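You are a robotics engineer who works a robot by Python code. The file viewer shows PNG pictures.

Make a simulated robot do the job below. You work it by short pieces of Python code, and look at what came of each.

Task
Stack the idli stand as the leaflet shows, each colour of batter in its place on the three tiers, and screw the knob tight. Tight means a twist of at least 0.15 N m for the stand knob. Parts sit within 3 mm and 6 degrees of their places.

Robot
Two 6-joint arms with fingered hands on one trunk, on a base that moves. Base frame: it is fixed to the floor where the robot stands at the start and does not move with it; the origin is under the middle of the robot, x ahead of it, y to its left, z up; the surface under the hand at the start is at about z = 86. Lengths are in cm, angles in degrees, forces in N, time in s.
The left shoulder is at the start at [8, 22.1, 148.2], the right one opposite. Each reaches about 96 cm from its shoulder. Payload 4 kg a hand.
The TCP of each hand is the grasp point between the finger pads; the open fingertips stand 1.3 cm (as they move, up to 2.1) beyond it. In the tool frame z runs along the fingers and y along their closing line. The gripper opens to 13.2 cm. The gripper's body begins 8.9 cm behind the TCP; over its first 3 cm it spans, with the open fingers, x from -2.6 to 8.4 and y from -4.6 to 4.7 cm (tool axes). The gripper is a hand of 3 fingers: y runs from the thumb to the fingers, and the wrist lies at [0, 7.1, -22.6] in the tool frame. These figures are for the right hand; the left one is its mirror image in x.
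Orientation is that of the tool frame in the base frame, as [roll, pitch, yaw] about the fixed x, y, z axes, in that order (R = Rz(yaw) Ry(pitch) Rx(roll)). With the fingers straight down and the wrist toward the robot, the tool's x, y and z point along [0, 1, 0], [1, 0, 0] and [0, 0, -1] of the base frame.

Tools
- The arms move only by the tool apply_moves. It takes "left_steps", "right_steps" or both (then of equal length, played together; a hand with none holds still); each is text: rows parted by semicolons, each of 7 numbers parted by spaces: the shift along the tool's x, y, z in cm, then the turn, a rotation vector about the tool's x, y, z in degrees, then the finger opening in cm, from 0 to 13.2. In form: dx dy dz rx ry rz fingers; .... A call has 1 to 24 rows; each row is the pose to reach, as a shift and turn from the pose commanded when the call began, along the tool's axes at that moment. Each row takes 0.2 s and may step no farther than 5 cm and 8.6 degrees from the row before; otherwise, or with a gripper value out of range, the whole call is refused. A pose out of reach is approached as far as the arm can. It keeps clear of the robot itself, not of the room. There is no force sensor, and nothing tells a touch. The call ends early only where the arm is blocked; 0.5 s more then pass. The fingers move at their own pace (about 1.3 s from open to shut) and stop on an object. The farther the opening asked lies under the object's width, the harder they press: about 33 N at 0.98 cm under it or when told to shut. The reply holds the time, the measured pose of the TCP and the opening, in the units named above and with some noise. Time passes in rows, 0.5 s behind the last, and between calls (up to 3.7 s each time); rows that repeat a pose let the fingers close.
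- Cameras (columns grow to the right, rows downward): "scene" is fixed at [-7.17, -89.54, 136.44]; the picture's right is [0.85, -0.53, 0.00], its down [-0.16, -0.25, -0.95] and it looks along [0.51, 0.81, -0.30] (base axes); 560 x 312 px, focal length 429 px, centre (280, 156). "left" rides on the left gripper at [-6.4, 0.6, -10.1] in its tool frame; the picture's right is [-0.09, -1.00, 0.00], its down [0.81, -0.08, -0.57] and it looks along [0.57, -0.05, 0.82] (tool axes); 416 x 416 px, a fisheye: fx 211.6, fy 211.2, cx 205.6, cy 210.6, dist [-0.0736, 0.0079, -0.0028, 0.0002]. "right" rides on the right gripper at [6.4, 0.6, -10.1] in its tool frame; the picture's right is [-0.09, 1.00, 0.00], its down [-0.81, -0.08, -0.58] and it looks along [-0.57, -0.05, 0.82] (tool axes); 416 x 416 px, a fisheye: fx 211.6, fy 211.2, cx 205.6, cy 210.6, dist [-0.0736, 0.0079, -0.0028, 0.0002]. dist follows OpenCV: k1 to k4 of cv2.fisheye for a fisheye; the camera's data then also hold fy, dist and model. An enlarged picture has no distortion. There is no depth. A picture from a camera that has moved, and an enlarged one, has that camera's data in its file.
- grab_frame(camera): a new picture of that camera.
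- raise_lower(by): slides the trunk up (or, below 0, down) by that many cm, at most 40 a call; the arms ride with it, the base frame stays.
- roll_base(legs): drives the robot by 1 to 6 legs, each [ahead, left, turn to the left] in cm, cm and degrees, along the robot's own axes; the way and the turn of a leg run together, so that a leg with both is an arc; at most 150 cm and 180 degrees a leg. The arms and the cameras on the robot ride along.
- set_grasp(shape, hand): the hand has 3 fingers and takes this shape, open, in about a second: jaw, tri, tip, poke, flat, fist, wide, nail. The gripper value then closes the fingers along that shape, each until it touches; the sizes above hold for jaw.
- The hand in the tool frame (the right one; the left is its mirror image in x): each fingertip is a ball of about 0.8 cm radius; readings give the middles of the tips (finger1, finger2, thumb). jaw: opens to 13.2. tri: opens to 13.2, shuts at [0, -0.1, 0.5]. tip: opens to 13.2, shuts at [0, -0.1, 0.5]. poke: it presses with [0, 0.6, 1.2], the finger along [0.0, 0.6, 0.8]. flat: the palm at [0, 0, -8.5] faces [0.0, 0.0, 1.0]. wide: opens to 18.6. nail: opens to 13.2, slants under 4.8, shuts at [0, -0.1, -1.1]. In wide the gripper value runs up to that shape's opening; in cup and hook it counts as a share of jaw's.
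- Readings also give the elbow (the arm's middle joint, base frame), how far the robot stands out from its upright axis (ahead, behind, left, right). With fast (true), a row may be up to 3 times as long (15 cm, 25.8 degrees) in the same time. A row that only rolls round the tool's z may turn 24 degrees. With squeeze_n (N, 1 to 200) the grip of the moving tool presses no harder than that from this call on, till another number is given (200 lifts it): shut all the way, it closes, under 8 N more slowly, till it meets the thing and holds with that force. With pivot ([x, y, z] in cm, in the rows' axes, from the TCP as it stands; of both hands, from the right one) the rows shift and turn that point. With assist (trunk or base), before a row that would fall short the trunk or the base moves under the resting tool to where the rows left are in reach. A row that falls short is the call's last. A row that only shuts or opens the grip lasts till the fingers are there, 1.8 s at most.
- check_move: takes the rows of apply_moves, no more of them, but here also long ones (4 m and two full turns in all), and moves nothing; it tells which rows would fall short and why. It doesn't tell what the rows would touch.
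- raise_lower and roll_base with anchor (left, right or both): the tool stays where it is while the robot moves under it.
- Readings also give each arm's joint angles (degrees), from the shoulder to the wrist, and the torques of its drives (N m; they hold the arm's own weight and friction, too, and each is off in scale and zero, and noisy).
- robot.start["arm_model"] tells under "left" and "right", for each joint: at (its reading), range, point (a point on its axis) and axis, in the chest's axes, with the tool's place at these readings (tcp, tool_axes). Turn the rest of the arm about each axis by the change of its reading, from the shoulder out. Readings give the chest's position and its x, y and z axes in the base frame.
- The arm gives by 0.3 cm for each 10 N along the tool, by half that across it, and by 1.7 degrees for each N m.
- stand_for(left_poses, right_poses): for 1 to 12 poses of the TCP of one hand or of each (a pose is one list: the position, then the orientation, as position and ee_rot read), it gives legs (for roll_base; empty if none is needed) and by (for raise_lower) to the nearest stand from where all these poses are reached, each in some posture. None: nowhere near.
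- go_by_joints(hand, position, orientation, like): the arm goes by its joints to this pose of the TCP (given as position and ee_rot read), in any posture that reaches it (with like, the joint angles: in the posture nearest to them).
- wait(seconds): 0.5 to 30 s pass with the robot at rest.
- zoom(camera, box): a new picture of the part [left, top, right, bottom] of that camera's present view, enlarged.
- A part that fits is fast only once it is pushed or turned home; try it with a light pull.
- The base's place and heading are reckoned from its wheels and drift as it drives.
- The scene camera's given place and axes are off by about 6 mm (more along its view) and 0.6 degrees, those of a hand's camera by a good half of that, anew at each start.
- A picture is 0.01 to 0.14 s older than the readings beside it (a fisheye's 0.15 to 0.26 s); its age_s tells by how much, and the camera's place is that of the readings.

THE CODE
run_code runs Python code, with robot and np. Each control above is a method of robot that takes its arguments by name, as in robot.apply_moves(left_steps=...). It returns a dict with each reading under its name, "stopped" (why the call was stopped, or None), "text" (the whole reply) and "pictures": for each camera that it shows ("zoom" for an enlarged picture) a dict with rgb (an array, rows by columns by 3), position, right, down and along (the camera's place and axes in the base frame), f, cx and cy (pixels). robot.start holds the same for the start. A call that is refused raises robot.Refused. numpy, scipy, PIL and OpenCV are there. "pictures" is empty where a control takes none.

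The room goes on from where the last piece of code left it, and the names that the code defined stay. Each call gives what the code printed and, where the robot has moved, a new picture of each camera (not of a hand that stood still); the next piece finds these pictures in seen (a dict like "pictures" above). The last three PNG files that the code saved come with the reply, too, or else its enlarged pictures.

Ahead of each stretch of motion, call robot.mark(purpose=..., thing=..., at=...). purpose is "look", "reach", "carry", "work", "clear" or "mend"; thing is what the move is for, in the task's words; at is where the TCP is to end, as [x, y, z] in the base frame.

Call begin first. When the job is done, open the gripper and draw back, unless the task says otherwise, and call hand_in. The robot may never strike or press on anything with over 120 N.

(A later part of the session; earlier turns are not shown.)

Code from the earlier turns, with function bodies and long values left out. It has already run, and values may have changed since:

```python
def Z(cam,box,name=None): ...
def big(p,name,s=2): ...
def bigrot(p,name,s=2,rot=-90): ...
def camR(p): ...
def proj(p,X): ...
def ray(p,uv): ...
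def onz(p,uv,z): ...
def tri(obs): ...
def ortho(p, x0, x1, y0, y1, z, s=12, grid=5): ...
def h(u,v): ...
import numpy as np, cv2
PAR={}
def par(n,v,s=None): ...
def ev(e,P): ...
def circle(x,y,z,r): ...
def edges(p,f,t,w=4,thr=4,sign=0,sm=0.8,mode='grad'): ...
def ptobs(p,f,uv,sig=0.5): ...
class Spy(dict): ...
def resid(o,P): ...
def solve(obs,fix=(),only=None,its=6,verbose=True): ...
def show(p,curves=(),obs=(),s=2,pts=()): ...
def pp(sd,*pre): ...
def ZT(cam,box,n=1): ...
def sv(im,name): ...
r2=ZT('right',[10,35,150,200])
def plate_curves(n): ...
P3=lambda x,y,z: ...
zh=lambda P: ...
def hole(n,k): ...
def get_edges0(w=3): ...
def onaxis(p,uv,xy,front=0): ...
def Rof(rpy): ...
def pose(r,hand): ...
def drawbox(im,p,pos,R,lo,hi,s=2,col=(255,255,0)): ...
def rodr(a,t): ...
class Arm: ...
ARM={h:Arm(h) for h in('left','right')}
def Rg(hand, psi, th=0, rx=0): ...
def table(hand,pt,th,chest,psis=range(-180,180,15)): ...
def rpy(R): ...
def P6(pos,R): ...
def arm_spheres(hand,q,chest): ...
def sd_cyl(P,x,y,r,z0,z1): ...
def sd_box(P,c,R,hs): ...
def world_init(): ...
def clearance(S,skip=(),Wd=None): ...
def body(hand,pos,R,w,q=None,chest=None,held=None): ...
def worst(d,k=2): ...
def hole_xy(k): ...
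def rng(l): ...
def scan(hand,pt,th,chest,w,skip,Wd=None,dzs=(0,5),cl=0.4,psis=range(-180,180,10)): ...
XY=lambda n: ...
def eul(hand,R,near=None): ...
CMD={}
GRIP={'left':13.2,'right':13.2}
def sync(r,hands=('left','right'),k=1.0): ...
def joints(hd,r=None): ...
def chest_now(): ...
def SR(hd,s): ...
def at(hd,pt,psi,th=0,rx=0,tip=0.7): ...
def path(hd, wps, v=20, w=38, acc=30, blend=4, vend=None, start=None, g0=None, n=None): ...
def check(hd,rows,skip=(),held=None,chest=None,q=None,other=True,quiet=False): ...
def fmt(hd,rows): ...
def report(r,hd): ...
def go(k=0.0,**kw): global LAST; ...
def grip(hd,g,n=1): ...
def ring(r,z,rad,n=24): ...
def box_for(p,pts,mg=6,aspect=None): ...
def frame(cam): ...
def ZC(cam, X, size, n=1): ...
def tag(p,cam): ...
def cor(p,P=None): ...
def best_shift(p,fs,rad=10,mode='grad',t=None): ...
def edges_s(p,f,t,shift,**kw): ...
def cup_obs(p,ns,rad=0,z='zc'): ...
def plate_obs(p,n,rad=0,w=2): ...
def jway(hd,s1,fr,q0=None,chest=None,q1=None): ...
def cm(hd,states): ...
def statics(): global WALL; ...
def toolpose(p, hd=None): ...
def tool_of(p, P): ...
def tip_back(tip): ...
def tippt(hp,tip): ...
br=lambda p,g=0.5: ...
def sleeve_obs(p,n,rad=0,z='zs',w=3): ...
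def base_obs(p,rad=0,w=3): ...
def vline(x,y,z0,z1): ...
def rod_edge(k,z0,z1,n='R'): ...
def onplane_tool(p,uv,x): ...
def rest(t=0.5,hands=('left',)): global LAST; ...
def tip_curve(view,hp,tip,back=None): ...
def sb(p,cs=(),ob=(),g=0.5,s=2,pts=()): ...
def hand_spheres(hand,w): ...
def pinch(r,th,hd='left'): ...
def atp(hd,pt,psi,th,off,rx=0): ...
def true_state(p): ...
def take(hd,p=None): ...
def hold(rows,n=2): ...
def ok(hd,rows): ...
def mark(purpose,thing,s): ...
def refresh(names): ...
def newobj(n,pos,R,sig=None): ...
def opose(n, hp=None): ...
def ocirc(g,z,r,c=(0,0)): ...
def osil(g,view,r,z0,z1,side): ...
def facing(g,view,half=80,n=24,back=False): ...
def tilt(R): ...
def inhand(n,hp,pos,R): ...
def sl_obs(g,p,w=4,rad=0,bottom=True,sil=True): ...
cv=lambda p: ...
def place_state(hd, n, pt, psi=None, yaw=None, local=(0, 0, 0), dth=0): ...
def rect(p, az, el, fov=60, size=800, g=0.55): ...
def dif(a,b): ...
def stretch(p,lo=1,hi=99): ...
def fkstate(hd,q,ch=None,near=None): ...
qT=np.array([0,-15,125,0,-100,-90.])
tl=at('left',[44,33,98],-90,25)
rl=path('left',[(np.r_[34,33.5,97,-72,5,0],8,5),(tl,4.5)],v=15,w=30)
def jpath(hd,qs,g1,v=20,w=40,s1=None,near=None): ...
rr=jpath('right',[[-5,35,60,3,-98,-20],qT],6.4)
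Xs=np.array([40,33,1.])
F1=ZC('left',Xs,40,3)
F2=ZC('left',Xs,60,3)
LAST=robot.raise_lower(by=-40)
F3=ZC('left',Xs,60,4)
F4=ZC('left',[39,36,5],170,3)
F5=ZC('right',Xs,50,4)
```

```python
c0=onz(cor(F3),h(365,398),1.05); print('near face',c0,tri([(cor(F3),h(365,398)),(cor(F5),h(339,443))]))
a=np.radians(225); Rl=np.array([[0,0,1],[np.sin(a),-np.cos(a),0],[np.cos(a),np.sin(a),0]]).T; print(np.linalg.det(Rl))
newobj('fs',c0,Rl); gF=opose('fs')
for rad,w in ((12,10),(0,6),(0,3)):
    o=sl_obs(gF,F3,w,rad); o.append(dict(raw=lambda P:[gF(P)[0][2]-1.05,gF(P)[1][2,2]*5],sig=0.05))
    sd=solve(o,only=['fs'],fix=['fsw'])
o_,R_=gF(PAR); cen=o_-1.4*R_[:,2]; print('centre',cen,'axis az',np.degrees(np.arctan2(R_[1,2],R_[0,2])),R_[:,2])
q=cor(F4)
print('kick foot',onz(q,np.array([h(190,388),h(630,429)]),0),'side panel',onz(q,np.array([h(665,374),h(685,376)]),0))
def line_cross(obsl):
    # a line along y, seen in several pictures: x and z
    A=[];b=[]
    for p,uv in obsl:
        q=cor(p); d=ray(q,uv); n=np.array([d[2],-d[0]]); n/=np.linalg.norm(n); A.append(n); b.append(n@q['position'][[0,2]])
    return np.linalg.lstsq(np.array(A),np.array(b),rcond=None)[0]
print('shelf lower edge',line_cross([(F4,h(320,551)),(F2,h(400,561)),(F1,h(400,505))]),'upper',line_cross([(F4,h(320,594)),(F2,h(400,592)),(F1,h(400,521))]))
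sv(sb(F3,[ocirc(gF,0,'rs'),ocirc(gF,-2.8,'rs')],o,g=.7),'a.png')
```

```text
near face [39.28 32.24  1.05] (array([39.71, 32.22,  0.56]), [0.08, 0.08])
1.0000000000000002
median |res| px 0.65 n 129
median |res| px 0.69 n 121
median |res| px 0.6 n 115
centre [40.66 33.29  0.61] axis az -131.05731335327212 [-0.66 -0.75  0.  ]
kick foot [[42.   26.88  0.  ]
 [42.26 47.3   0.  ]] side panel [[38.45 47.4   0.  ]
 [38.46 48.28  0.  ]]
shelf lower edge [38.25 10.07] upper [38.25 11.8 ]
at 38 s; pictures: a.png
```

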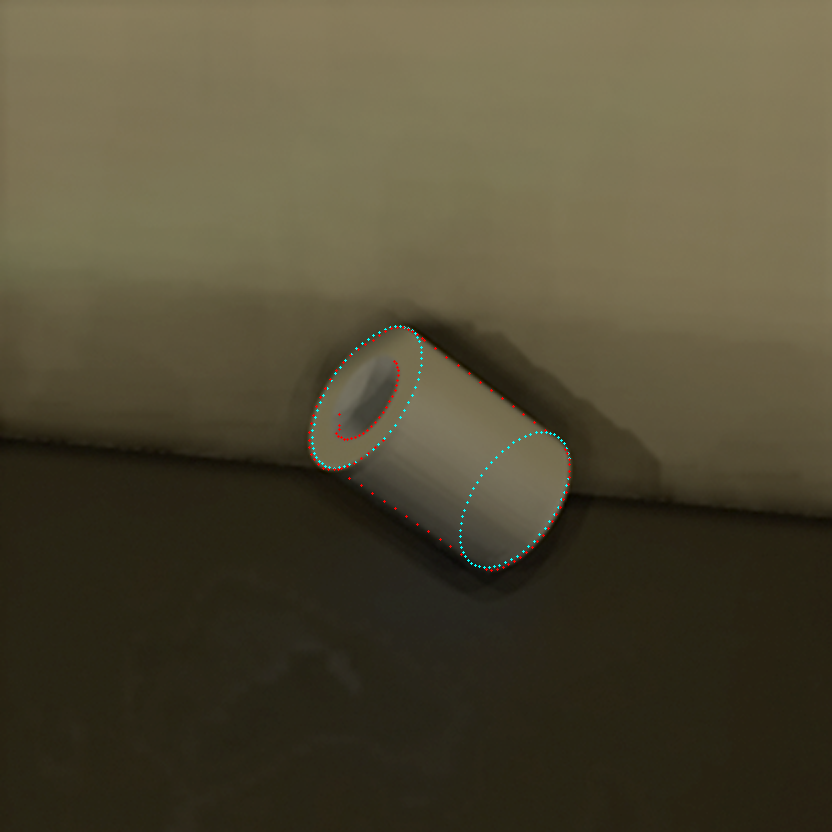

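```python
clear_table=clearance
FLZ=0.0
def clear_floor(S,skip=(),Wd=None):
    P,r=S[:,:3],S[:,3]; I=np.eye(3)
    out=dict(floor=(P[:,2]-FLZ-r).min(),kick=(sd_box(P,np.array([52.1,0,5]),I,np.array([10,100,5.1]))-r).min(),shelf=(sd_box(P,np.array([58.25,0,10.93]),I,np.array([20,100,.87]))-r).min(),
      shelf2=(sd_box(P,np.array([57.5,0,66]),I,np.array([20,100,24]))-r).min(),side=(sd_box(P,np.array([58.4,57.4,40]),I,np.array([20,10,45]))-r).min(),wall=(47.8-P[:,1]-r).min(),
      rbase=(sd_box(P,np.array([LAST['chest position'][0]-0.2,0,12]),I,np.array([24.5,24.5,13]))-r).min(),rcab=(sd_box(P,np.array([55,-62,40]),I,np.array([21.5,50,45]))-r).min())
    if 'sleeve' not in skip:
        o_,R_=gF(PAR); A=np.array([o_-s*R_[:,2] for s in(.7,1.4,2.1)]); out['sleeve']=(np.linalg.norm(P[:,None]-A[None],axis=-1).min(1)-1.2-r).min()
    return out
clearance=clear_floor
def thumb_state(pt,psi,th,rx,g): return atp('left',pt,psi,th,np.array([0,-(g/2+0.97),0.43]),rx)
for psi,th,rx in ((-110,42,-8),(-105,42,-8),(-100,45,-8),(-110,45,-5),(-115,45,-6)):
    s_=thumb_state([41.0,30,1.05],psi,th,rx,7); q=ARM['left'].any(s_[:3],SR('left',s_),chest_now())
    S=body('left',s_[:3],SR('left',s_),7,q,chest_now()); print(psi,th,rx,q,worst(clearance(S),6),'finger tips z',S[[0,9],2],S[[0,9],0])
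```

```text
-110 42 -8 [  9.94   0.71  63.17 -36.65 -17.16 -76.74] [('rbase', -1.57), ('floor', 0.12), ('kick', 0.17), ('sleeve', 0.36), ('shelf', 1.54), ('wall', 12.52)] finger tips z [2.71 1.11] [38.12 36.45]
-105 42 -8 [  7.2    0.74  63.13 -47.86 -21.87 -61.27] [('rbase', -1.61), ('floor', 0.12), ('kick', 0.17), ('sleeve', 0.42), ('shelf', 1.72), ('wall', 13.32)] finger tips z [2.71 1.11] [38.85 37.13]
-100 45 -8 [  4.91   0.59  61.56 -60.86 -24.18 -42.66] [('rbase', -1.99), ('floor', 0.12), ('kick', 0.17), ('sleeve', 0.45), ('shelf', 2.34), ('side', 13.59)] finger tips z [2.72 1.02] [39.51 37.84]
-110 45 -5 [  8.53   0.14  61.43 -58.31 -15.5  -52.95] [('rbase', -2.15), ('floor', -0.15), ('kick', 0.17), ('sleeve', 0.38), ('shelf', 2.19), ('wall', 13.01)] finger tips z [2.39 0.7 ] [38.33 36.74]
-115 45 -6 [ 12.25   0.43  61.32 -33.    -9.55 -82.84] [('rbase', -1.83), ('floor', -0.05), ('kick', 0.17), ('sleeve', 0.3), ('shelf', 1.91), ('wall', 11.98)] finger tips z [2.5 0.8] [37.52 35.98]
at 38 s; pictures: none, as the robot has not moved
```

```python
def clear_floor2(S,skip=(),Wd=None):
    out=clear_floor(S,skip); P,r=S[:,:3],S[:,3]
    d=np.abs(P[:,:2]-[LAST['chest position'][0]-0.2,0])-13; a=np.linalg.norm(np.maximum(d,0),axis=1)+np.minimum(d.max(1),0)-11.5; b=P[:,2]-24.5
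    out['rbase']=(np.minimum(np.maximum(a,b),0)+np.hypot(np.maximum(a,0),np.maximum(b,0))-r).min(); return out
clearance=clear_floor2
PS=(-100,40,-8)
s_end=thumb_state([41.0,29.5,1.05],*PS,7); s_pre=thumb_state([38.0,29.0,3.2],*PS,7)
rows=path('left',[(s_pre+[-5,0,3,0,0,0],7,5),(s_pre,7)],v=15)
check('left',rows); ok('left',rows)
r2=path('left',[(s_end,7),(thumb_state([41,31.5,1.05],*PS,7),7),(thumb_state([34.5,37.5,1.05],*PS,7),7)],v=8,start=s_pre,g0=7)
check('left',np.r_[rows,r2],skip=('sleeve',)); print(cm('left',[s_pre,s_end,r2[-1]]))
mark('mend','fallen spacer sleeve',s_pre); go(left=hold(rows,2)); rest()
G1=take('left'); F3=ZC('left',[40.5,33.3,1],70,4); F4=ZC('left',[40,33,3],200,3)
sv(sb(F3,[ocirc(gF,0,'rs'),ocirc(gF,-2.8,'rs')],g=.6),'a.png'); sv(sb(F4,pts=[[42.1,y,0] for y in range(24,42,3)]+[[38.25,y,10.07] for y in range(24,42,3)],g=.5),'b.png')
```

```text
left 10 rows; ik err 0.00; joint margin 28.4 (0.0, 'j4') dq/row 7 q [  3.  -5.  75. -46. -34. -60.] [('rbase', (0.2, 8.5)), ('floor', (2.27, 9.0)), ('sleeve', (2.94, 9.0)), ('shelf', (3.15, 9.0)), ('kick', (3.17, 9.0))]
left hand would fall short: row 7, 8, 9, 10 (row 7: the arm would meet the robot's body; short by 1.1 cm and 1.0 degrees; the last pose is in reach with the trunk moved by 5.0 cm; with assist the robot looks for a place from which the rows are in reach)
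left fingertips at the last pose, as now bent (base frame): [[35.3, 21.8, 3.1], [37.1, 21.6, 4.7], [37.8, 27.7, 3.4]]
Traceback (most recent call last):
  File "code51", line 10, in <module>
    check('left',rows); ok('left',rows)
                        ~~^^^^^^^^^^^^^
RuntimeError: not in reach
at 38 s; pictures: scene
```

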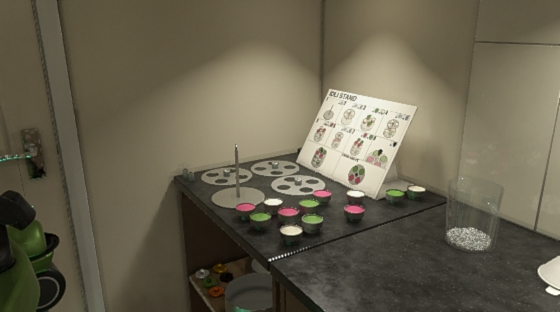

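```python
ch0=chest_now(); cx0=LAST['chest position'][0]
for dx,dz in ((0,3),(0,4.5),(-3,0),(-3,2),(-5,0),(-6,0)):
    LAST['chest position'][0]=cx0+dx; out=[]
    for nm,s_ in (('pre',thumb_state([38,29.5,3.2],-95,38,-8,7)),('in',thumb_state([41,29.5,1.05],-95,38,-8,7)),('out',thumb_state([33,38,1.05],-95,38,-8,7)),('vert',at('left',[31,40,1.1],-41,0)),('vert2',at('left',[28,40,1.1],-60,0))):
        q=ARM['left'].any(s_[:3],SR('left',s_),ch0+[dx,0,dz])
        if q is None: out.append((nm,None)); continue
        c=clearance(body('left',s_[:3],SR('left',s_),7,q,ch0+[dx,0,dz]),('sleeve',)); out.append((nm,int(q[2]),round(c['rbase'],1),round(c['shelf'],1)))
    print(dx,dz,[tuple(map(str,a)) for a in out])
LAST['chest position'][0]=cx0
```

```text
0 3 [('pre', '65', '2.4', '2.9'), ('in', '52', '3.5', '1.3'), ('out', '65', '1.9', '8.1'), ('vert', 'None'), ('vert2', '46', '10.5', '5.9')]
0 4.5 [('pre', '61', '3.4', '2.9'), ('in', '45', '5.0', '1.3'), ('out', '60', '2.9', '8.1'), ('vert', 'None'), ('vert2', '39', '12.1', '5.9')]
-3 0 [('pre', '69', '1.3', '2.9'), ('in', '56', '2.4', '1.3'), ('out', '69', '0.6', '8.1'), ('vert', '18', '19.1', '2.5'), ('vert2', '48', '10.7', '5.9')]
-3 2 [('pre', '63', '2.8', '2.9'), ('in', '48', '4.3', '1.3'), ('out', '63', '2.2', '8.1'), ('vert', 'None'), ('vert2', '39', '12.7', '5.9')]
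-5 0 [('pre', '65', '1.9', '2.9'), ('in', '50', '3.9', '1.3'), ('out', '66', '1.1', '8.1'), ('vert', 'None'), ('vert2', '40', '13.0', '5.9')]
-6 0 [('pre', '62', '2.4', '2.9'), ('in', '47', '4.9', '1.3'), ('out', '64', '1.5', '8.1'), ('vert', 'None'), ('vert2', '36', '14.4', '5.9')]
at 38 s; pictures: none, as the robot has not moved
```

```python
PS=(-95,38,-8); s_pre=thumb_state([38.0,29.3,3.2],*PS,7)
mark('mend','fallen spacer sleeve',s_pre)
LAST=robot.raise_lower(by=4.5); sync(LAST)
rows=path('left',[(s_pre+[-5,0,3,0,0,0],7,5),(s_pre,7)],v=17)
check('left',rows); ok('left',rows)
go(left=rows); rest()
G1=take('left'); F3=ZC('left',[40.5,33.3,1],70,4); F4=ZC('left',[40,33,3],200,3)
sv(sb(F3,[ocirc(gF,0,'rs'),ocirc(gF,-2.8,'rs')],g=.6),'a.png'); sv(sb(F4,pts=[[42.1,y,0] for y in range(24,42,3)]+[[38.25,y,10.07] for y in range(24,42,3)],g=.5),'b.png')
```

```text
left 11 rows; ik err 0.01; joint margin 27.8 (0.0, 'j4') dq/row 9 q [  1.   0.  62. -56. -35. -45.] [('floor', (2.27, 10.0)), ('rbase', (2.55, 7.5)), ('sleeve', (2.72, 10.0)), ('shelf', (2.9, 10.0)), ('kick', (3.17, 10.0))]
t 42.0 left at [ 37.08  25.24   4.02 -94.7   37.9   -8.3 ] off [ 0.1   0.23 -0.01  0.3  -0.1  -0.3 ] grip 6.88 tips [[-1.25, 4.3, 0.51], [1.16, 4.13, 0.48], [0.03, -4.45, 0.44]] q [1.3, -0.2, 0.0, 62.3, -55.5, -34.9, -45.2] tq [-0.17, 8.79, 0.54, 7.1, -0.26, 0.25, 0.16] chest [-17.7, 0.07, 79.39] stopped None
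t 42.5 left at [ 37.08  25.24   4.01 -94.7   37.9   -8.3 ] off [ 0.1   0.23 -0.02  0.3  -0.1  -0.3 ] grip 6.88 tips [[-1.25, 4.3, 0.51], [1.16, 4.13, 0.48], [0.03, -4.45, 0.44]] q [1.3, -0.1, 0.0, 62.3, -55.5, -34.9, -45.2] tq [0.0, 8.1, 0.56, 7.39, -0.13, 0.15, 0.14] chest [-17.7, 0.07, 79.39] stopped None
left true [ 37.04  25.21   3.99 -94.77  37.91  -8.33] true-cmd [ 0.06  0.2  -0.03  0.23 -0.09 -0.33]
at 43 s; pictures: scene, right, left, a.png, b.png
```

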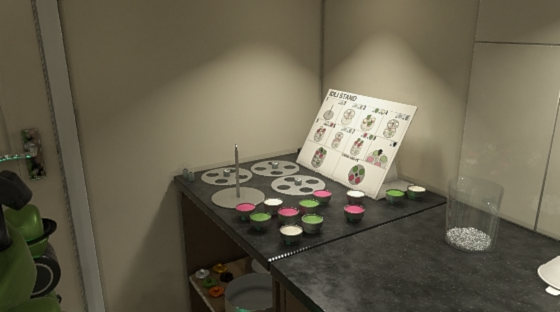

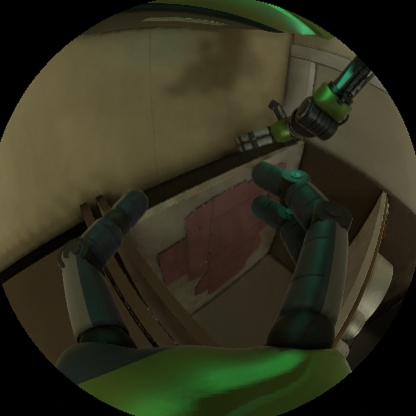

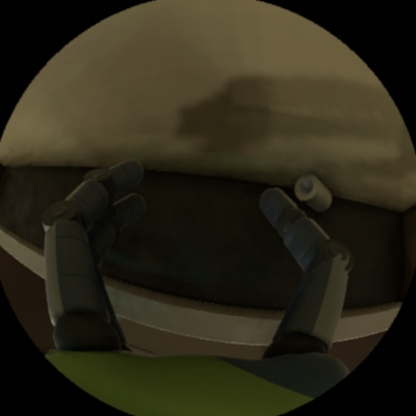

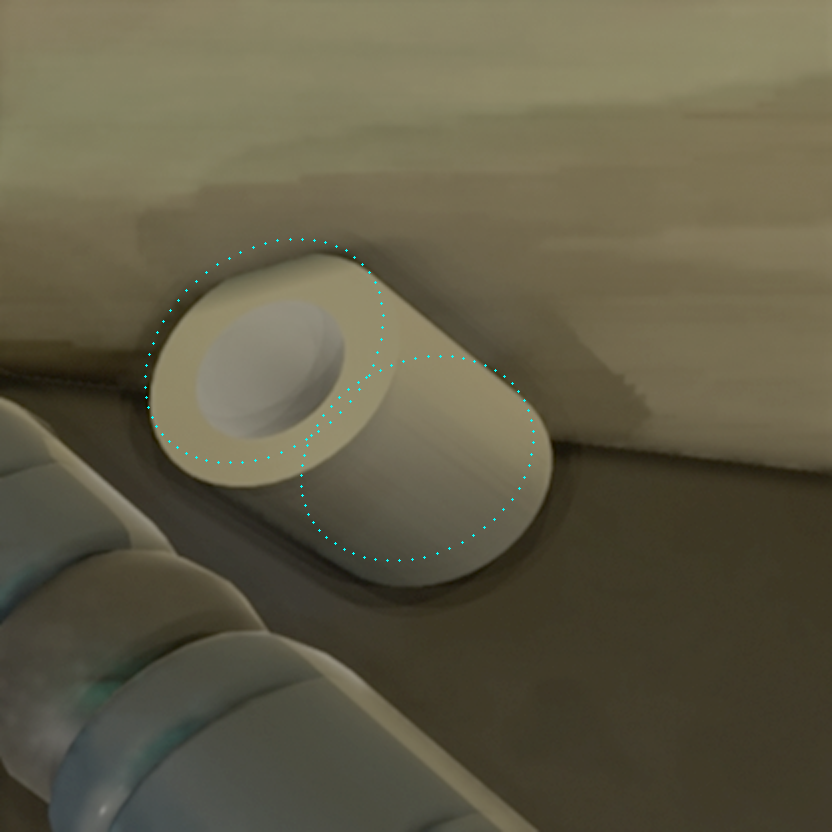

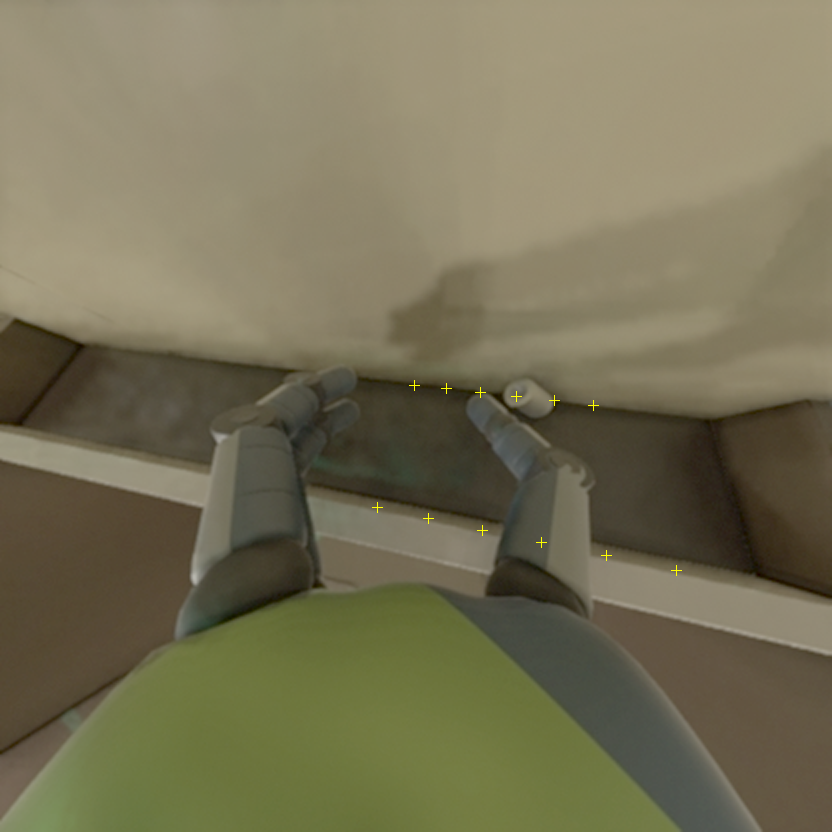

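```python
for rad,w in ((16,12),(0,8),(0,4)):
    o=sl_obs(gF,F3,w,rad); o.append(dict(raw=lambda P:[gF(P)[1][2,2]*5],sig=0.05))
    sd=solve(o,only=['fs'],fix=['fsw'])
o_,R_=gF(PAR); cen=o_-1.4*R_[:,2]; print('centre',cen,'axis az',np.degrees(np.arctan2(R_[1,2],R_[0,2])),R_[:,2])
print('kick foot',onz(cor(F3),np.array([h(0,372),h(830,471)]),0))
print('shelf lower edge',line_cross([(F4,h(400,507)),(F2,h(400,561)),(F1,h(400,505))]))
sv(sb(F3,[ocirc(gF,0,'rs'),ocirc(gF,-2.8,'rs')],o,g=.7),'a.png')
```

```text
median |res| px 0.23 n 97
median |res| px 0.11 n 109
median |res| px 0.09 n 108
centre [40.27 33.22  1.  ] axis az -131.59794920635562 [-0.66 -0.75  0.  ]
kick foot [[41.97 30.55 -0.  ]
 [42.09 38.41  0.  ]]
shelf lower edge [38.35  9.8 ]
at 43 s; pictures: a.png
```

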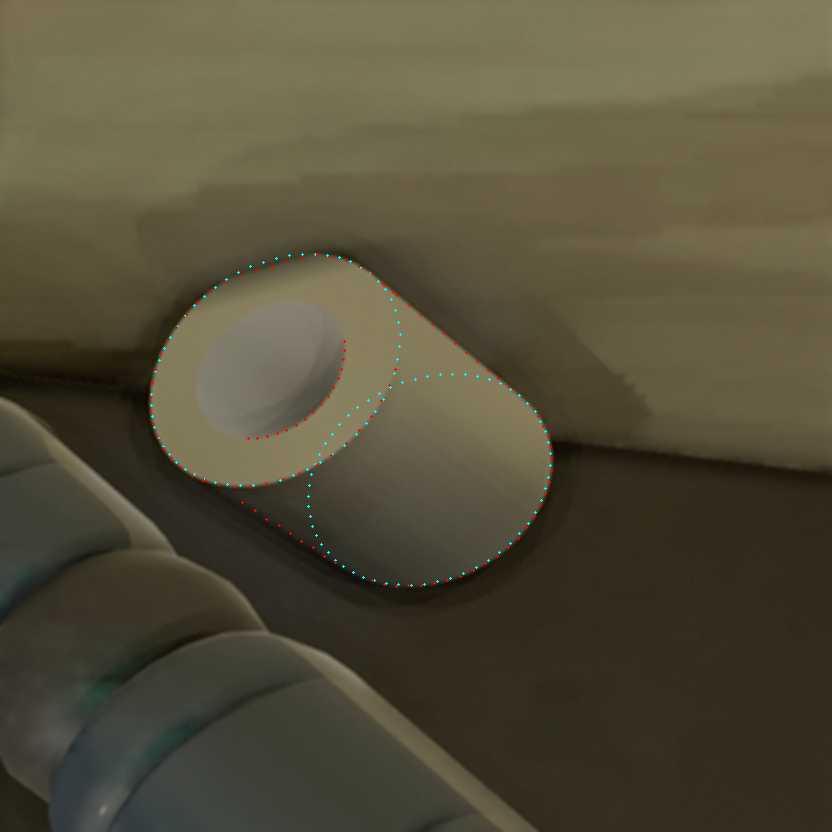

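```python
ts=lambda x,y,z=1.25: thumb_state([x,y,z],*PS,6.9)
rows=path('left',[(ts(40.9,29.0),7,1,7),(ts(40.9,32.1),7,0.8,3),(ts(37.4,35.3),7,1,3)],v=7,acc=12)
check('left',rows,skip=('sleeve',)); ok('left',rows)
mark('mend','fallen spacer sleeve: roll it out of the recess',rows[-1]); go(left=rows); rest()
G2=take('left'); F3=ZC('left',[36,36.5,1],130,3); sv(sb(F3,g=.6),'a.png')
```

```text
left 17 rows; ik err 0.01; joint margin 46.3 (6.0, 'j4') dq/row 5 q [ 11.   2.  55. -59. -25. -48.] [('kick', (0.26, 6.0)), ('floor', (0.31, 4.0)), ('shelf', (1.42, 4.0)), ('rbase', (3.3, 0.0)), ('wall', (8.96, 16.0))]
t 46.4 left at [ 36.47  30.9    2.01 -95.1   38.1   -7.8 ] off [ 0.08 -0.16 -0.06 -0.1   0.1   0.2 ] grip 6.88 tips [[-1.25, 4.3, 0.51], [1.16, 4.13, 0.48], [0.03, -4.45, 0.44]] q [11.4, 2.1, 0.0, 55.5, -59.9, -25.2, -46.3] tq [0.29, 8.14, 0.48, 7.17, -0.03, 0.26, 0.08] chest [-17.7, 0.08, 79.39] stopped None
t 46.9 left at [ 36.45  30.9    2.01 -95.1   38.1   -7.8 ] off [ 0.06 -0.16 -0.06 -0.1   0.1   0.2 ] grip 6.88 tips [[-1.25, 4.3, 0.51], [1.16, 4.13, 0.48], [0.03, -4.45, 0.44]] q [11.4, 2.1, 0.0, 55.6, -59.9, -25.2, -46.3] tq [-0.23, 8.73, 0.52, 6.94, -0.09, 0.19, 0.13] chest [-17.7, 0.08, 79.39] stopped None
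left true [ 36.34  30.85   1.99 -95.13  38.13  -7.73] true-cmd [-0.05 -0.2  -0.08 -0.13  0.13  0.27]
at 47 s; pictures: scene, left, a.png
```

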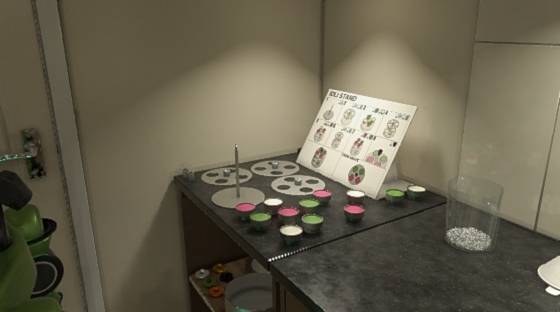

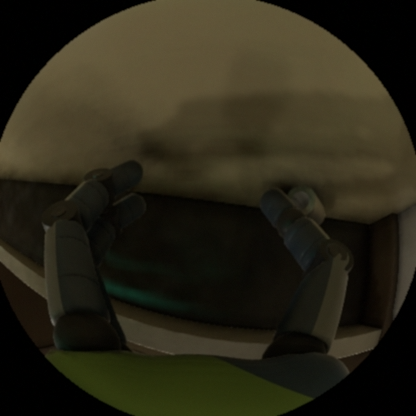

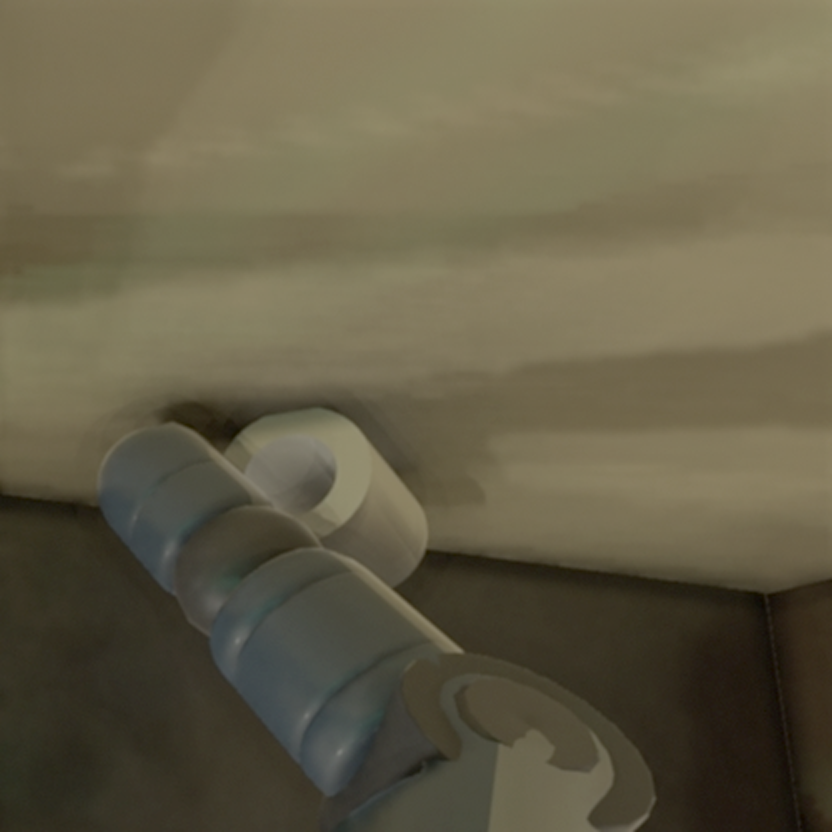

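```python
def lying(n,c0,az):
    a=np.radians(az); newobj(n,c0,np.array([[0,0,1],[np.sin(a),-np.cos(a),0],[np.cos(a),np.sin(a),0]]).T)
def fit_lying(p,uv,az,ws=((14,10),(0,7),(0,4))):
    global gF
    lying('fs',onz(cor(p),uv,1.0),az); gF=opose('fs')
    for rad,w in ws:
        o=sl_obs(gF,p,w,rad); o.append(dict(raw=lambda P:[gF(P)[0][2]-1.0,gF(P)[1][2,2]*5],sig=0.02))
        sd=solve(o,only=['fs'],fix=['fsw'])
    o_,R_=gF(PAR); cen=o_-1.4*R_[:,2]; az=np.degrees(np.arctan2(R_[1,2],R_[0,2])); print('centre',cen,'axis az',az)
    sv(sb(p,[ocirc(gF,0,'rs'),ocirc(gF,-2.8,'rs')],o,g=.6),'a.png'); return cen,az
F3=ZC('left',onz(cor(F3),h(325,495),1),60,4)
u=proj(cor(F3),onz(cor(ZC('left',[36,36.5,1],130)),h(292,472),1))
cen,az=fit_lying(F3,u,-150)
```

```text
median |res| px 4.55 n 65
median |res| px 1.86 n 59
median |res| px 0.94 n 53
centre [38.39 37.58  0.88] axis az -147.55856082461105
at 47 s; pictures: a.png
```

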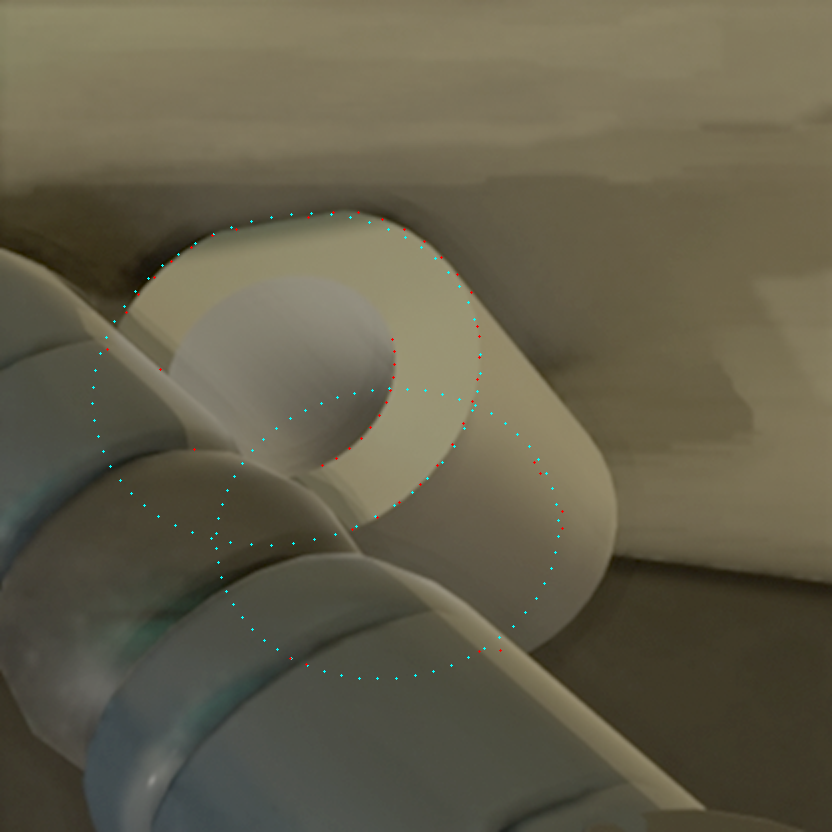

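```python
cen,az=fit_lying(F3,h(290,375),-138,((6,8),(0,6),(0,4)))
rows=path('left',[(ts(40.3,35.2),7,1,6),(ts(40.75,37.0),7,0.5,4),(ts(37.4,38.2),7,1,3)],v=6,acc=12)
check('left',rows,skip=('sleeve',)); ok('left',rows)
mark('mend','fallen spacer sleeve: roll it out of the recess',rows[-1]); go(left=hold(rows,1)); rest()
G2=take('left'); F3=ZC('left',[36,39,1],110,3); sv(sb(F3,g=.6),'b.png')
```

```text
median |res| px 1.37 n 70
median |res| px 0.97 n 70
median |res| px 0.69 n 63
centre [38.14 37.76  0.91] axis az -137.681181906279
left 12 rows; ik err 0.01; joint margin 45.1 (4.0, 'j4') dq/row 3 q [ 16.   4.  54. -57. -21. -53.] [('floor', (0.25, 0.0)), ('kick', (0.54, 4.0)), ('shelf', (1.7, 4.0)), ('rbase', (3.96, 0.0)), ('wall', (6.06, 11.0))]
t 50.5 left at [ 36.52  33.92   2.17 -95.2   38.1   -7.7 ] off [ 0.13 -0.04  0.1  -0.2   0.1   0.3 ] grip 6.88 tips [[-1.25, 4.3, 0.51], [1.16, 4.13, 0.48], [0.03, -4.45, 0.44]] q [16.6, 3.4, 0.0, 54.4, -57.2, -21.4, -52.3] tq [-0.24, 9.46, 0.6, 6.72, 0.01, 0.29, 0.1] chest [-17.69, 0.09, 79.39] stopped None
t 51.0 left at [ 36.54  33.92   2.17 -95.1   38.1   -7.8 ] off [ 0.15 -0.04  0.1  -0.1   0.1   0.2 ] grip 6.88 tips [[-1.25, 4.3, 0.51], [1.16, 4.13, 0.48], [0.03, -4.45, 0.44]] q [16.6, 3.4, 0.0, 54.3, -57.2, -21.4, -52.3] tq [-0.14, 9.28, 0.6, 6.96, -0.03, 0.24, 0.15] chest [-17.7, 0.09, 79.39] stopped None
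left true [ 36.51  33.89   2.23 -95.14  38.06  -7.8 ] true-cmd [ 0.13 -0.07  0.15 -0.14  0.06  0.2 ]
at 51 s; pictures: scene, left, a.png, b.png
```

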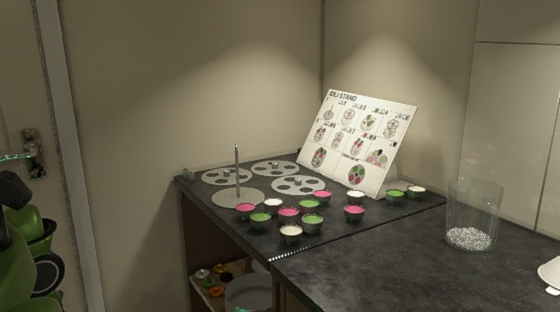

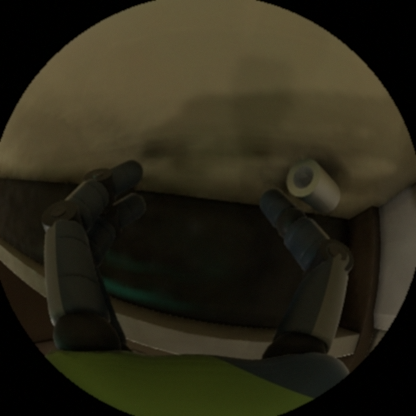

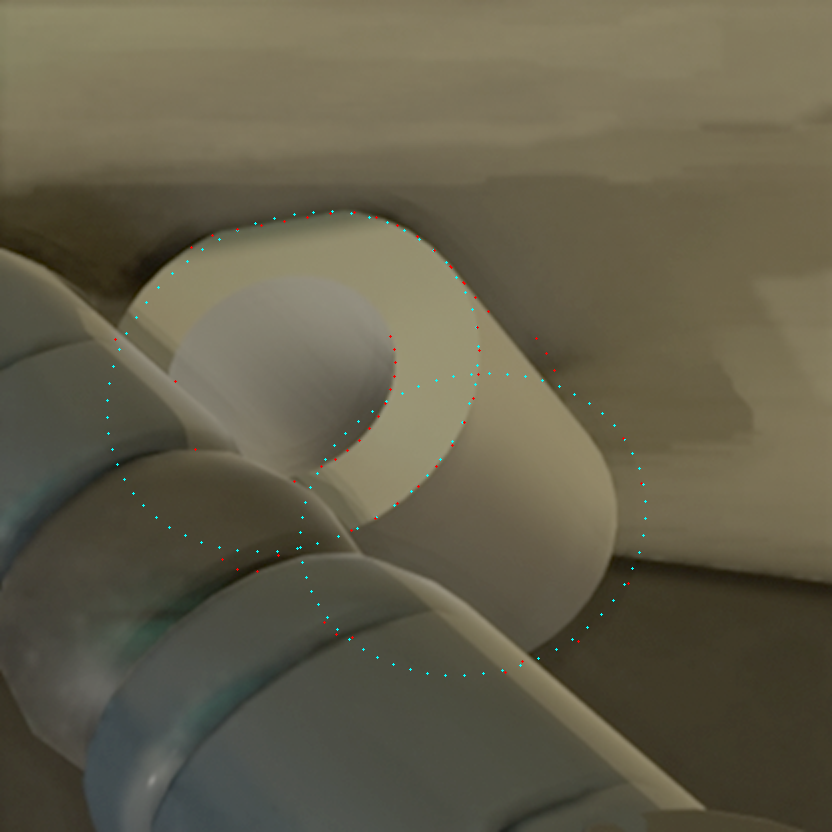

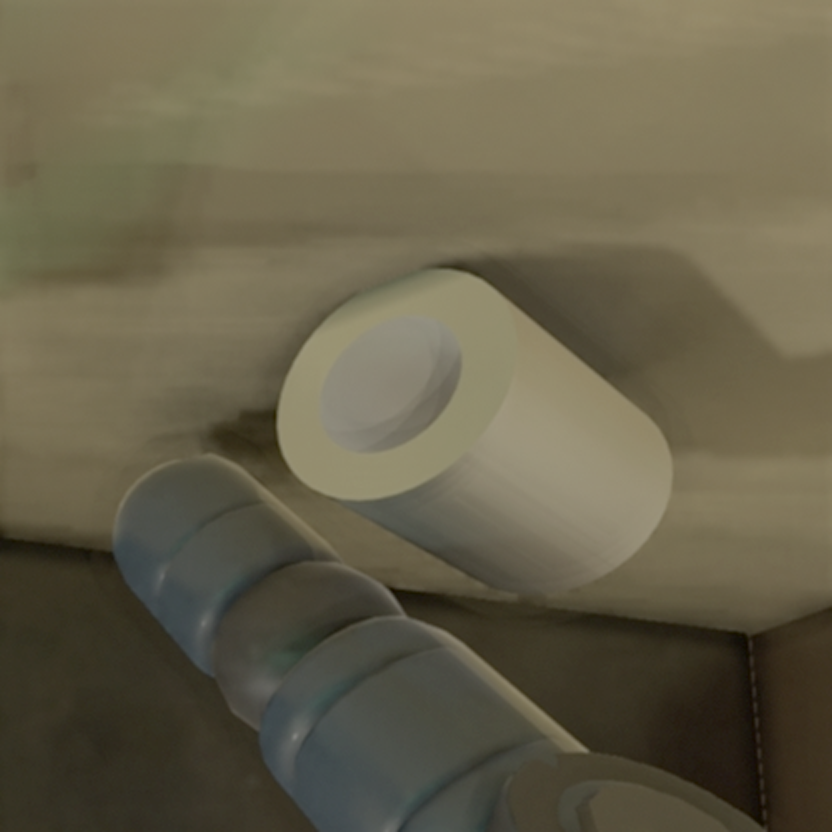

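```python
cen,az=fit_lying(F3,h(395,383),-128,((10,10),(0,7),(0,4),(0,3)))
for psi in (az+90,):
    for th,rx in ((0,0),(8,0),(0,-8),(8,-8),(12,-10)):
        s_=atp('left',cen,psi,th,np.array([0,0,.49]),rx)
        for dx,dz in ((0,-4.5),(5,-4.5),(8,0)):
            ch=chest_now()+[dx,0,dz]; q=ARM['left'].any(s_[:3],SR('left',s_),ch)
            if q is not None: print(round(psi),th,rx,dx,dz,q.round(0),worst(clearance(body('left',s_[:3],SR('left',s_),3.4,q,ch),('sleeve',)),4))
```

```text
median |res| px 0.17 n 112
median |res| px 0.14 n 112
median |res| px 0.13 n 111
median |res| px 0.12 n 107
centre [35.27 40.09  1.07] axis az -129.95275390066453
-40 0 0 5 -4.5 [ 16.  23.  43. -32. -91. -49.] [('shelf', -1.39), ('floor', 0.17), ('kick', 1.1), ('wall', 3.17)]
-40 0 0 8 0 [ 17.  24.  32. -33. -82. -45.] [('shelf', -1.39), ('floor', 0.17), ('kick', 1.1), ('wall', 3.17)]
-40 8 0 0 -4.5 [ 13.  30.  30. -35. -84. -38.] [('shelf', -0.83), ('floor', 0.04), ('kick', 1.56), ('wall', 3.71)]
-40 8 0 5 -4.5 [ 14.  17.  52. -36. -90. -44.] [('shelf', -0.83), ('floor', 0.04), ('kick', 1.56), ('wall', 3.71)]
-40 8 0 8 0 [ 15.  17.  43. -36. -82. -40.] [('shelf', -0.83), ('floor', 0.04), ('kick', 1.56), ('wall', 3.71)]
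-40 0 -8 0 -4.5 [ 18.  30.  32. -27. -82. -49.] [('shelf', -0.57), ('floor', -0.2), ('kick', 1.68), ('wall', 2.03)]
-40 0 -8 5 -4.5 [ 20.  18.  52. -27. -88. -54.] [('shelf', -0.57), ('floor', -0.2), ('kick', 1.68), ('wall', 2.03)]
-40 0 -8 8 0 [ 21.  17.  44. -28. -80. -51.] [('shelf', -0.57), ('floor', -0.2), ('kick', 1.68), ('wall', 2.03)]
-40 8 -8 0 -4.5 [ 16.  22.  44. -31. -82. -45.] [('floor', -0.2), ('shelf', 0.18), ('kick', 2.2), ('wall', 3.21)]
-40 8 -8 5 -4.5 [ 18.  12.  59. -31. -85. -49.] [('floor', -0.2), ('shelf', 0.18), ('kick', 2.2), ('wall', 3.21)]
-40 8 -8 8 0 [ 19.  11.  52. -32. -78. -46.] [('floor', -0.2), ('shelf', 0.18), ('kick', 2.2), ('wall', 3.21)]
-40 12 -10 0 -4.5 [ 15.  18.  50. -32. -80. -43.] [('floor', -0.28), ('shelf', 0.76), ('kick', 2.63), ('wall', 3.31)]
-40 12 -10 5 -4.5 [ 17.   9.  64. -32. -82. -47.] [('floor', -0.28), ('shelf', 0.76), ('kick', 2.63), ('wall', 3.31)]
-40 12 -10 8 0 [ 19.   8.  56. -33. -75. -44.] [('floor', -0.28), ('shelf', 0.76), ('kick', 2.63), ('wall', 3.31)]
at 51 s; pictures: a.png
```

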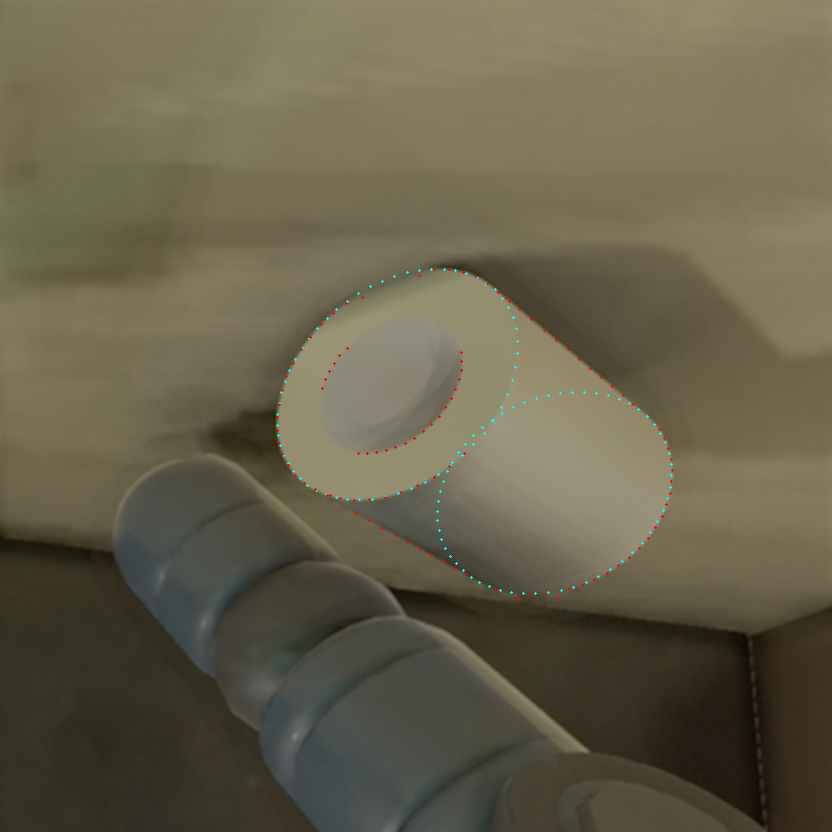

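```python
rows=path('left',[(ts(37.45,39.2),7,0.5,3),(ts(34.9,40.15),7,1,2.5)],v=4,acc=10)
check('left',rows,skip=('sleeve',)); ok('left',rows)
mark('mend','fallen spacer sleeve: roll it clear of the shelf',rows[-1]); go(left=hold(rows,1)); rest(1.0)
G2=take('left'); F3=ZC('left',[33,41.8,1],110,3); sv(sb(F3,g=.6),'b.png')
```

```text
left 8 rows; ik err 0.00; joint margin 51.3 (1.0, 'j4') dq/row 1 q [ 21.   1.  57. -51. -19. -61.] [('floor', (0.31, 2.0)), ('kick', (3.65, 0.0)), ('rbase', (4.1, 7.0)), ('wall', (4.11, 7.0)), ('shelf', (4.32, 0.0))]
t 52.9 left at [ 34.    36.01   2.11 -95.    37.7   -8.1 ] off [ 0.11  0.1   0.04  0.   -0.3  -0.1 ] grip 6.97 tips [[-1.25, 4.3, 0.51], [1.16, 4.13, 0.48], [-0.04, -4.46, 0.47]] q [21.7, 0.7, 0.0, 57.5, -50.6, -18.3, -62.0] tq [0.6, 7.02, 0.45, 6.52, 0.1, 0.16, 0.06] chest [-17.71, 0.08, 79.39] stopped None
t 53.9 left at [ 33.97  36.     2.1  -95.    37.7   -8.1 ] off [ 0.08  0.09  0.03  0.   -0.3  -0.1 ] grip 6.89 tips [[-1.25, 4.3, 0.51], [1.16, 4.13, 0.48], [0.01, -4.44, 0.43]] q [21.7, 0.6, 0.0, 57.5, -50.7, -18.3, -62.0] tq [0.21, 7.3, 0.48, 6.26, 0.0, 0.09, 0.06] chest [-17.71, 0.08, 79.39] stopped None
left true [ 33.9   35.91   2.11 -95.04  37.71  -8.25] true-cmd [ 0.01  0.01  0.04 -0.04 -0.29 -0.25]
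at 54 s; pictures: scene, left, b.png
```

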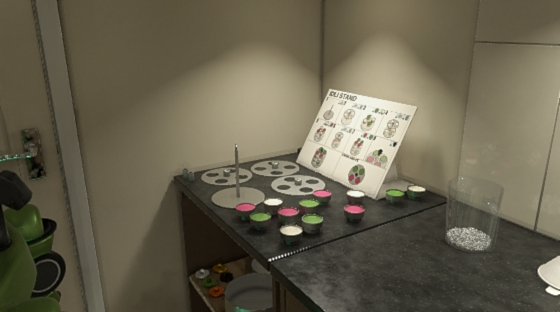

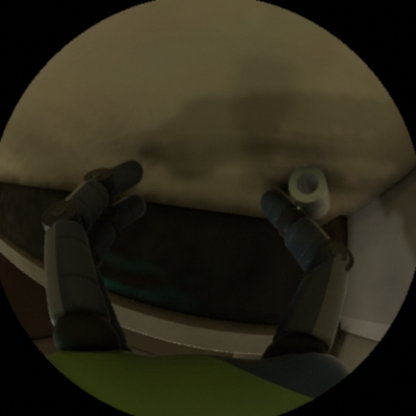

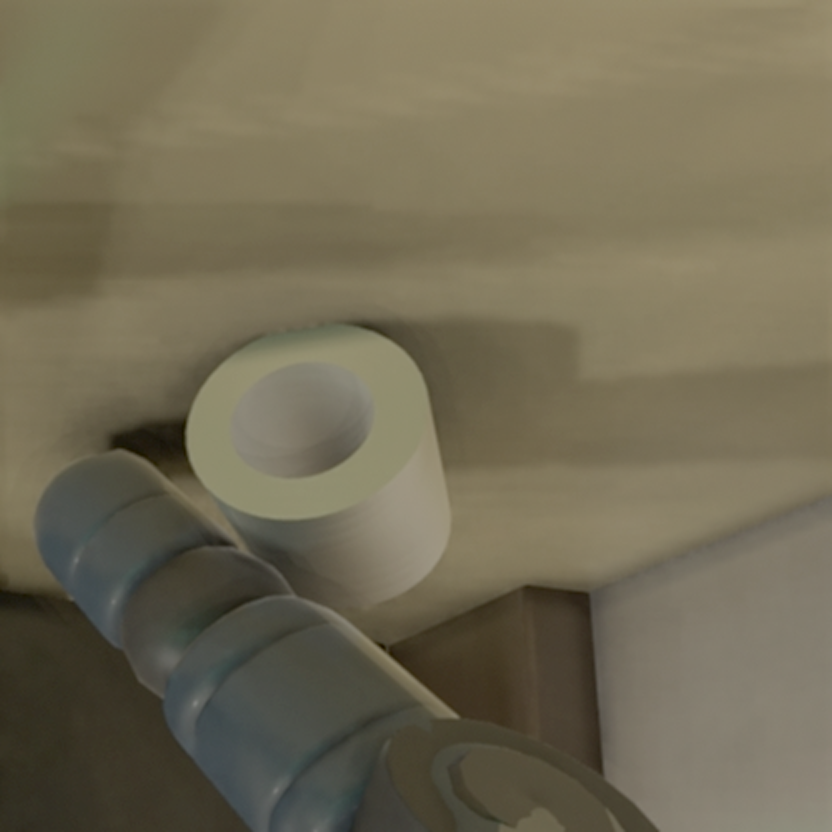

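```python
cen,az=fit_lying(F3,h(305,421),-148,((10,10),(0,7),(0,4),(0,3)))
print('skirting foot',onz(cor(F3),np.array([h(592,591),h(830,496)]),0))
for th,rx in ((0,0),(4,0),(0,4),(5,3)):
    s_=atp('left',cen,az+90,th,np.array([0,0,.49]),rx)
    for dx,dz in ((0,0),(0,-4.5),(4,-4.5)):
        ch=chest_now()+[dx,0,dz]; q=ARM['left'].any(s_[:3],SR('left',s_),ch)
        if q is not None: print(round(az+90),th,rx,dx,dz,q.round(0),worst(clearance(body('left',s_[:3],SR('left',s_),3.2,q,ch),('sleeve',)),4))
```

```text
median |res| px 0.42 n 128
median |res| px 0.37 n 123
median |res| px 0.2 n 117
median |res| px 0.2 n 117
centre [33.29 42.1   1.08] axis az -149.27419117417736
skirting foot [[38.45 48.06  0.  ]
 [34.57 48.11 -0.  ]]
-59 0 0 0 -4.5 [ 17.  26.  37. -40. -79. -62.] [('wall', 0.02), ('floor', 0.19), ('shelf', 0.72), ('kick', 4.12)]
-59 0 0 4 -4.5 [ 18.  17.  52. -39. -82. -67.] [('wall', 0.02), ('floor', 0.19), ('shelf', 0.72), ('kick', 4.12)]
-59 4 0 0 -4.5 [ 16.  22.  44. -41. -78. -61.] [('floor', 0.14), ('wall', 0.2), ('shelf', 1.37), ('kick', 4.42)]
-59 4 0 4 -4.5 [ 17.  14.  56. -40. -80. -65.] [('floor', 0.14), ('wall', 0.2), ('shelf', 1.37), ('kick', 4.42)]
-59 0 4 0 -4.5 [ 15.  29.  32. -43. -79. -58.] [('floor', 0.05), ('shelf', 0.3), ('wall', 0.33), ('kick', 3.94)]
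-59 0 4 4 -4.5 [ 16.  18.  49. -43. -83. -64.] [('floor', 0.05), ('shelf', 0.3), ('wall', 0.33), ('kick', 3.94)]
-59 5 3 0 -4.5 [ 15.  23.  42. -43. -79. -58.] [('floor', -0.01), ('wall', 0.49), ('shelf', 1.23), ('kick', 4.35)]
-59 5 3 4 -4.5 [ 16.  14.  55. -43. -81. -62.] [('floor', -0.01), ('wall', 0.49), ('shelf', 1.23), ('kick', 4.35)]
at 54 s; pictures: a.png
```

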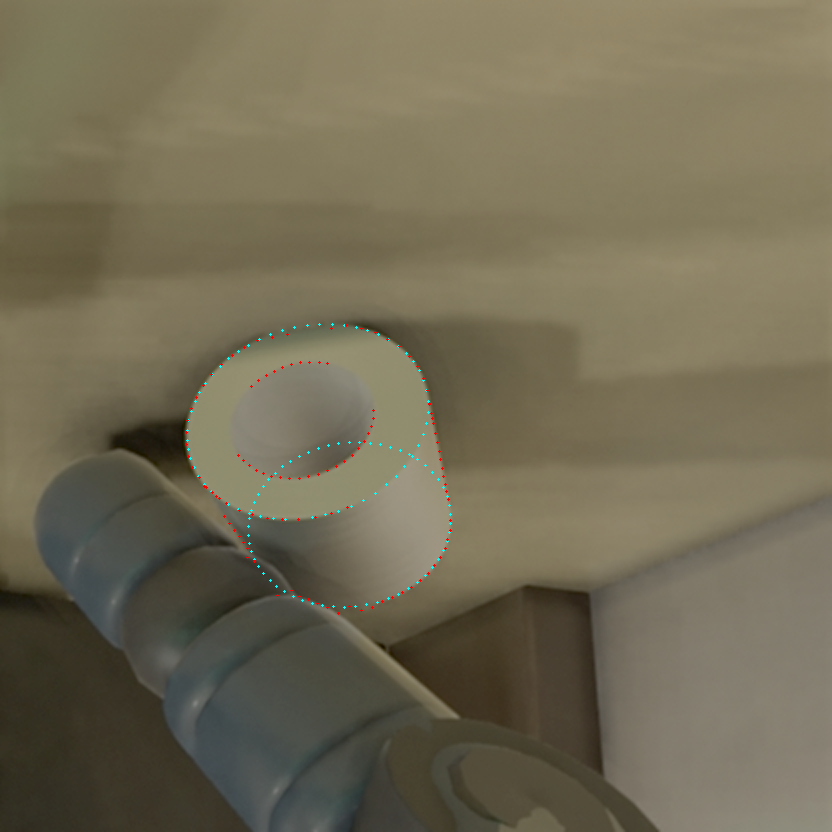

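```python
off=np.array([0.02,-0.03,0.49])
s_g=atp('left',[cen[0],cen[1],1.05],az+90,3,off,1.0)
s_hi=s_g+[-2.5,-1.2,8.5,0,0,0]
rows=path('left',[(CMD['left']+[-0.5,-0.5,5,3,-3,0],6,3),(s_hi,3.4)],v=10,w=30)
check('left',rows); ok('left',rows)
check('left',np.array([np.r_[s_hi-[0,0,d,0,0,0],3.4] for d in (0,1.5,3,4.5)]),chest=chest_now()-[0,0,2],other=None)
mark('mend','fallen spacer sleeve: reach over it',s_hi); go(left=rows)
LAST=robot.raise_lower(by=-4.5); sync(LAST); rest(0.5)
G3=take('left'); F3=ZC('left',cen,70,4); sv(sb(F3,[ocirc(gF,0,'rs'),ocirc(gF,-2.8,'rs')],g=.6),'b.png')
sv(sb(ZT('left',[0,0,416,416],2),g=.5),'c.png')
```

```text
left 12 rows; ik err 0.00; joint margin 26.7 (11.0, 'j6') dq/row 9 q [ 15.  14.  63. -40. -88. -68.] [('sleeve', (0.37, 0.0)), ('floor', (0.98, 0.0)), ('wall', (1.46, 11.0)), ('shelf', (3.36, 11.0)), ('rbase', (4.22, 0.0))]
left 4 rows; ik err 0.00; joint margin 23.7 (0.0, 'j6') dq/row 5 q [ 15.  16.  56. -40. -84. -65.] [('wall', (1.46, 3.0)), ('sleeve', (2.65, 3.0)), ('shelf', (2.94, 3.0)), ('floor', (4.08, 3.0)), ('shelf2', (4.7, 0.0))]
t 56.8 left at [ 30.7   41.02   9.94 -59.2    3.2    0.8 ] off [-0.07  0.17 -0.1   0.07  0.2  -0.2 ] grip 3.52 tips [[-1.21, 2.52, 0.52], [1.2, 2.49, 0.54], [0.07, -2.6, 0.4]] q [15.8, 13.1, 0.0, 64.3, -39.9, -87.9, -68.0] tq [0.26, 13.23, 0.63, 7.24, -0.36, -0.24, -0.01] chest [-17.74, 0.07, 79.35] stopped None
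t 58.4 left at [ 30.77  41.01   5.55 -59.2    3.1    0.8 ] off [ 0.02  0.07 -0.21  0.   -0.1   0.  ] grip 3.49 tips [[-1.21, 2.52, 0.52], [1.2, 2.49, 0.54], [0.07, -2.6, 0.4]] q [15.8, 13.3, 0.0, 63.7, -39.9, -87.7, -67.7] tq [-0.18, 13.15, 0.44, 7.12, -0.39, -0.16, 0.03] chest [-17.7, 0.06, 75.1] stopped None
left true [ 30.69  40.93   5.57 -59.08   3.15   0.78] true-cmd [-0.06 -0.01 -0.19  0.12 -0.05 -0.02]
at 58 s; pictures: scene, right, left, b.png, c.png
```

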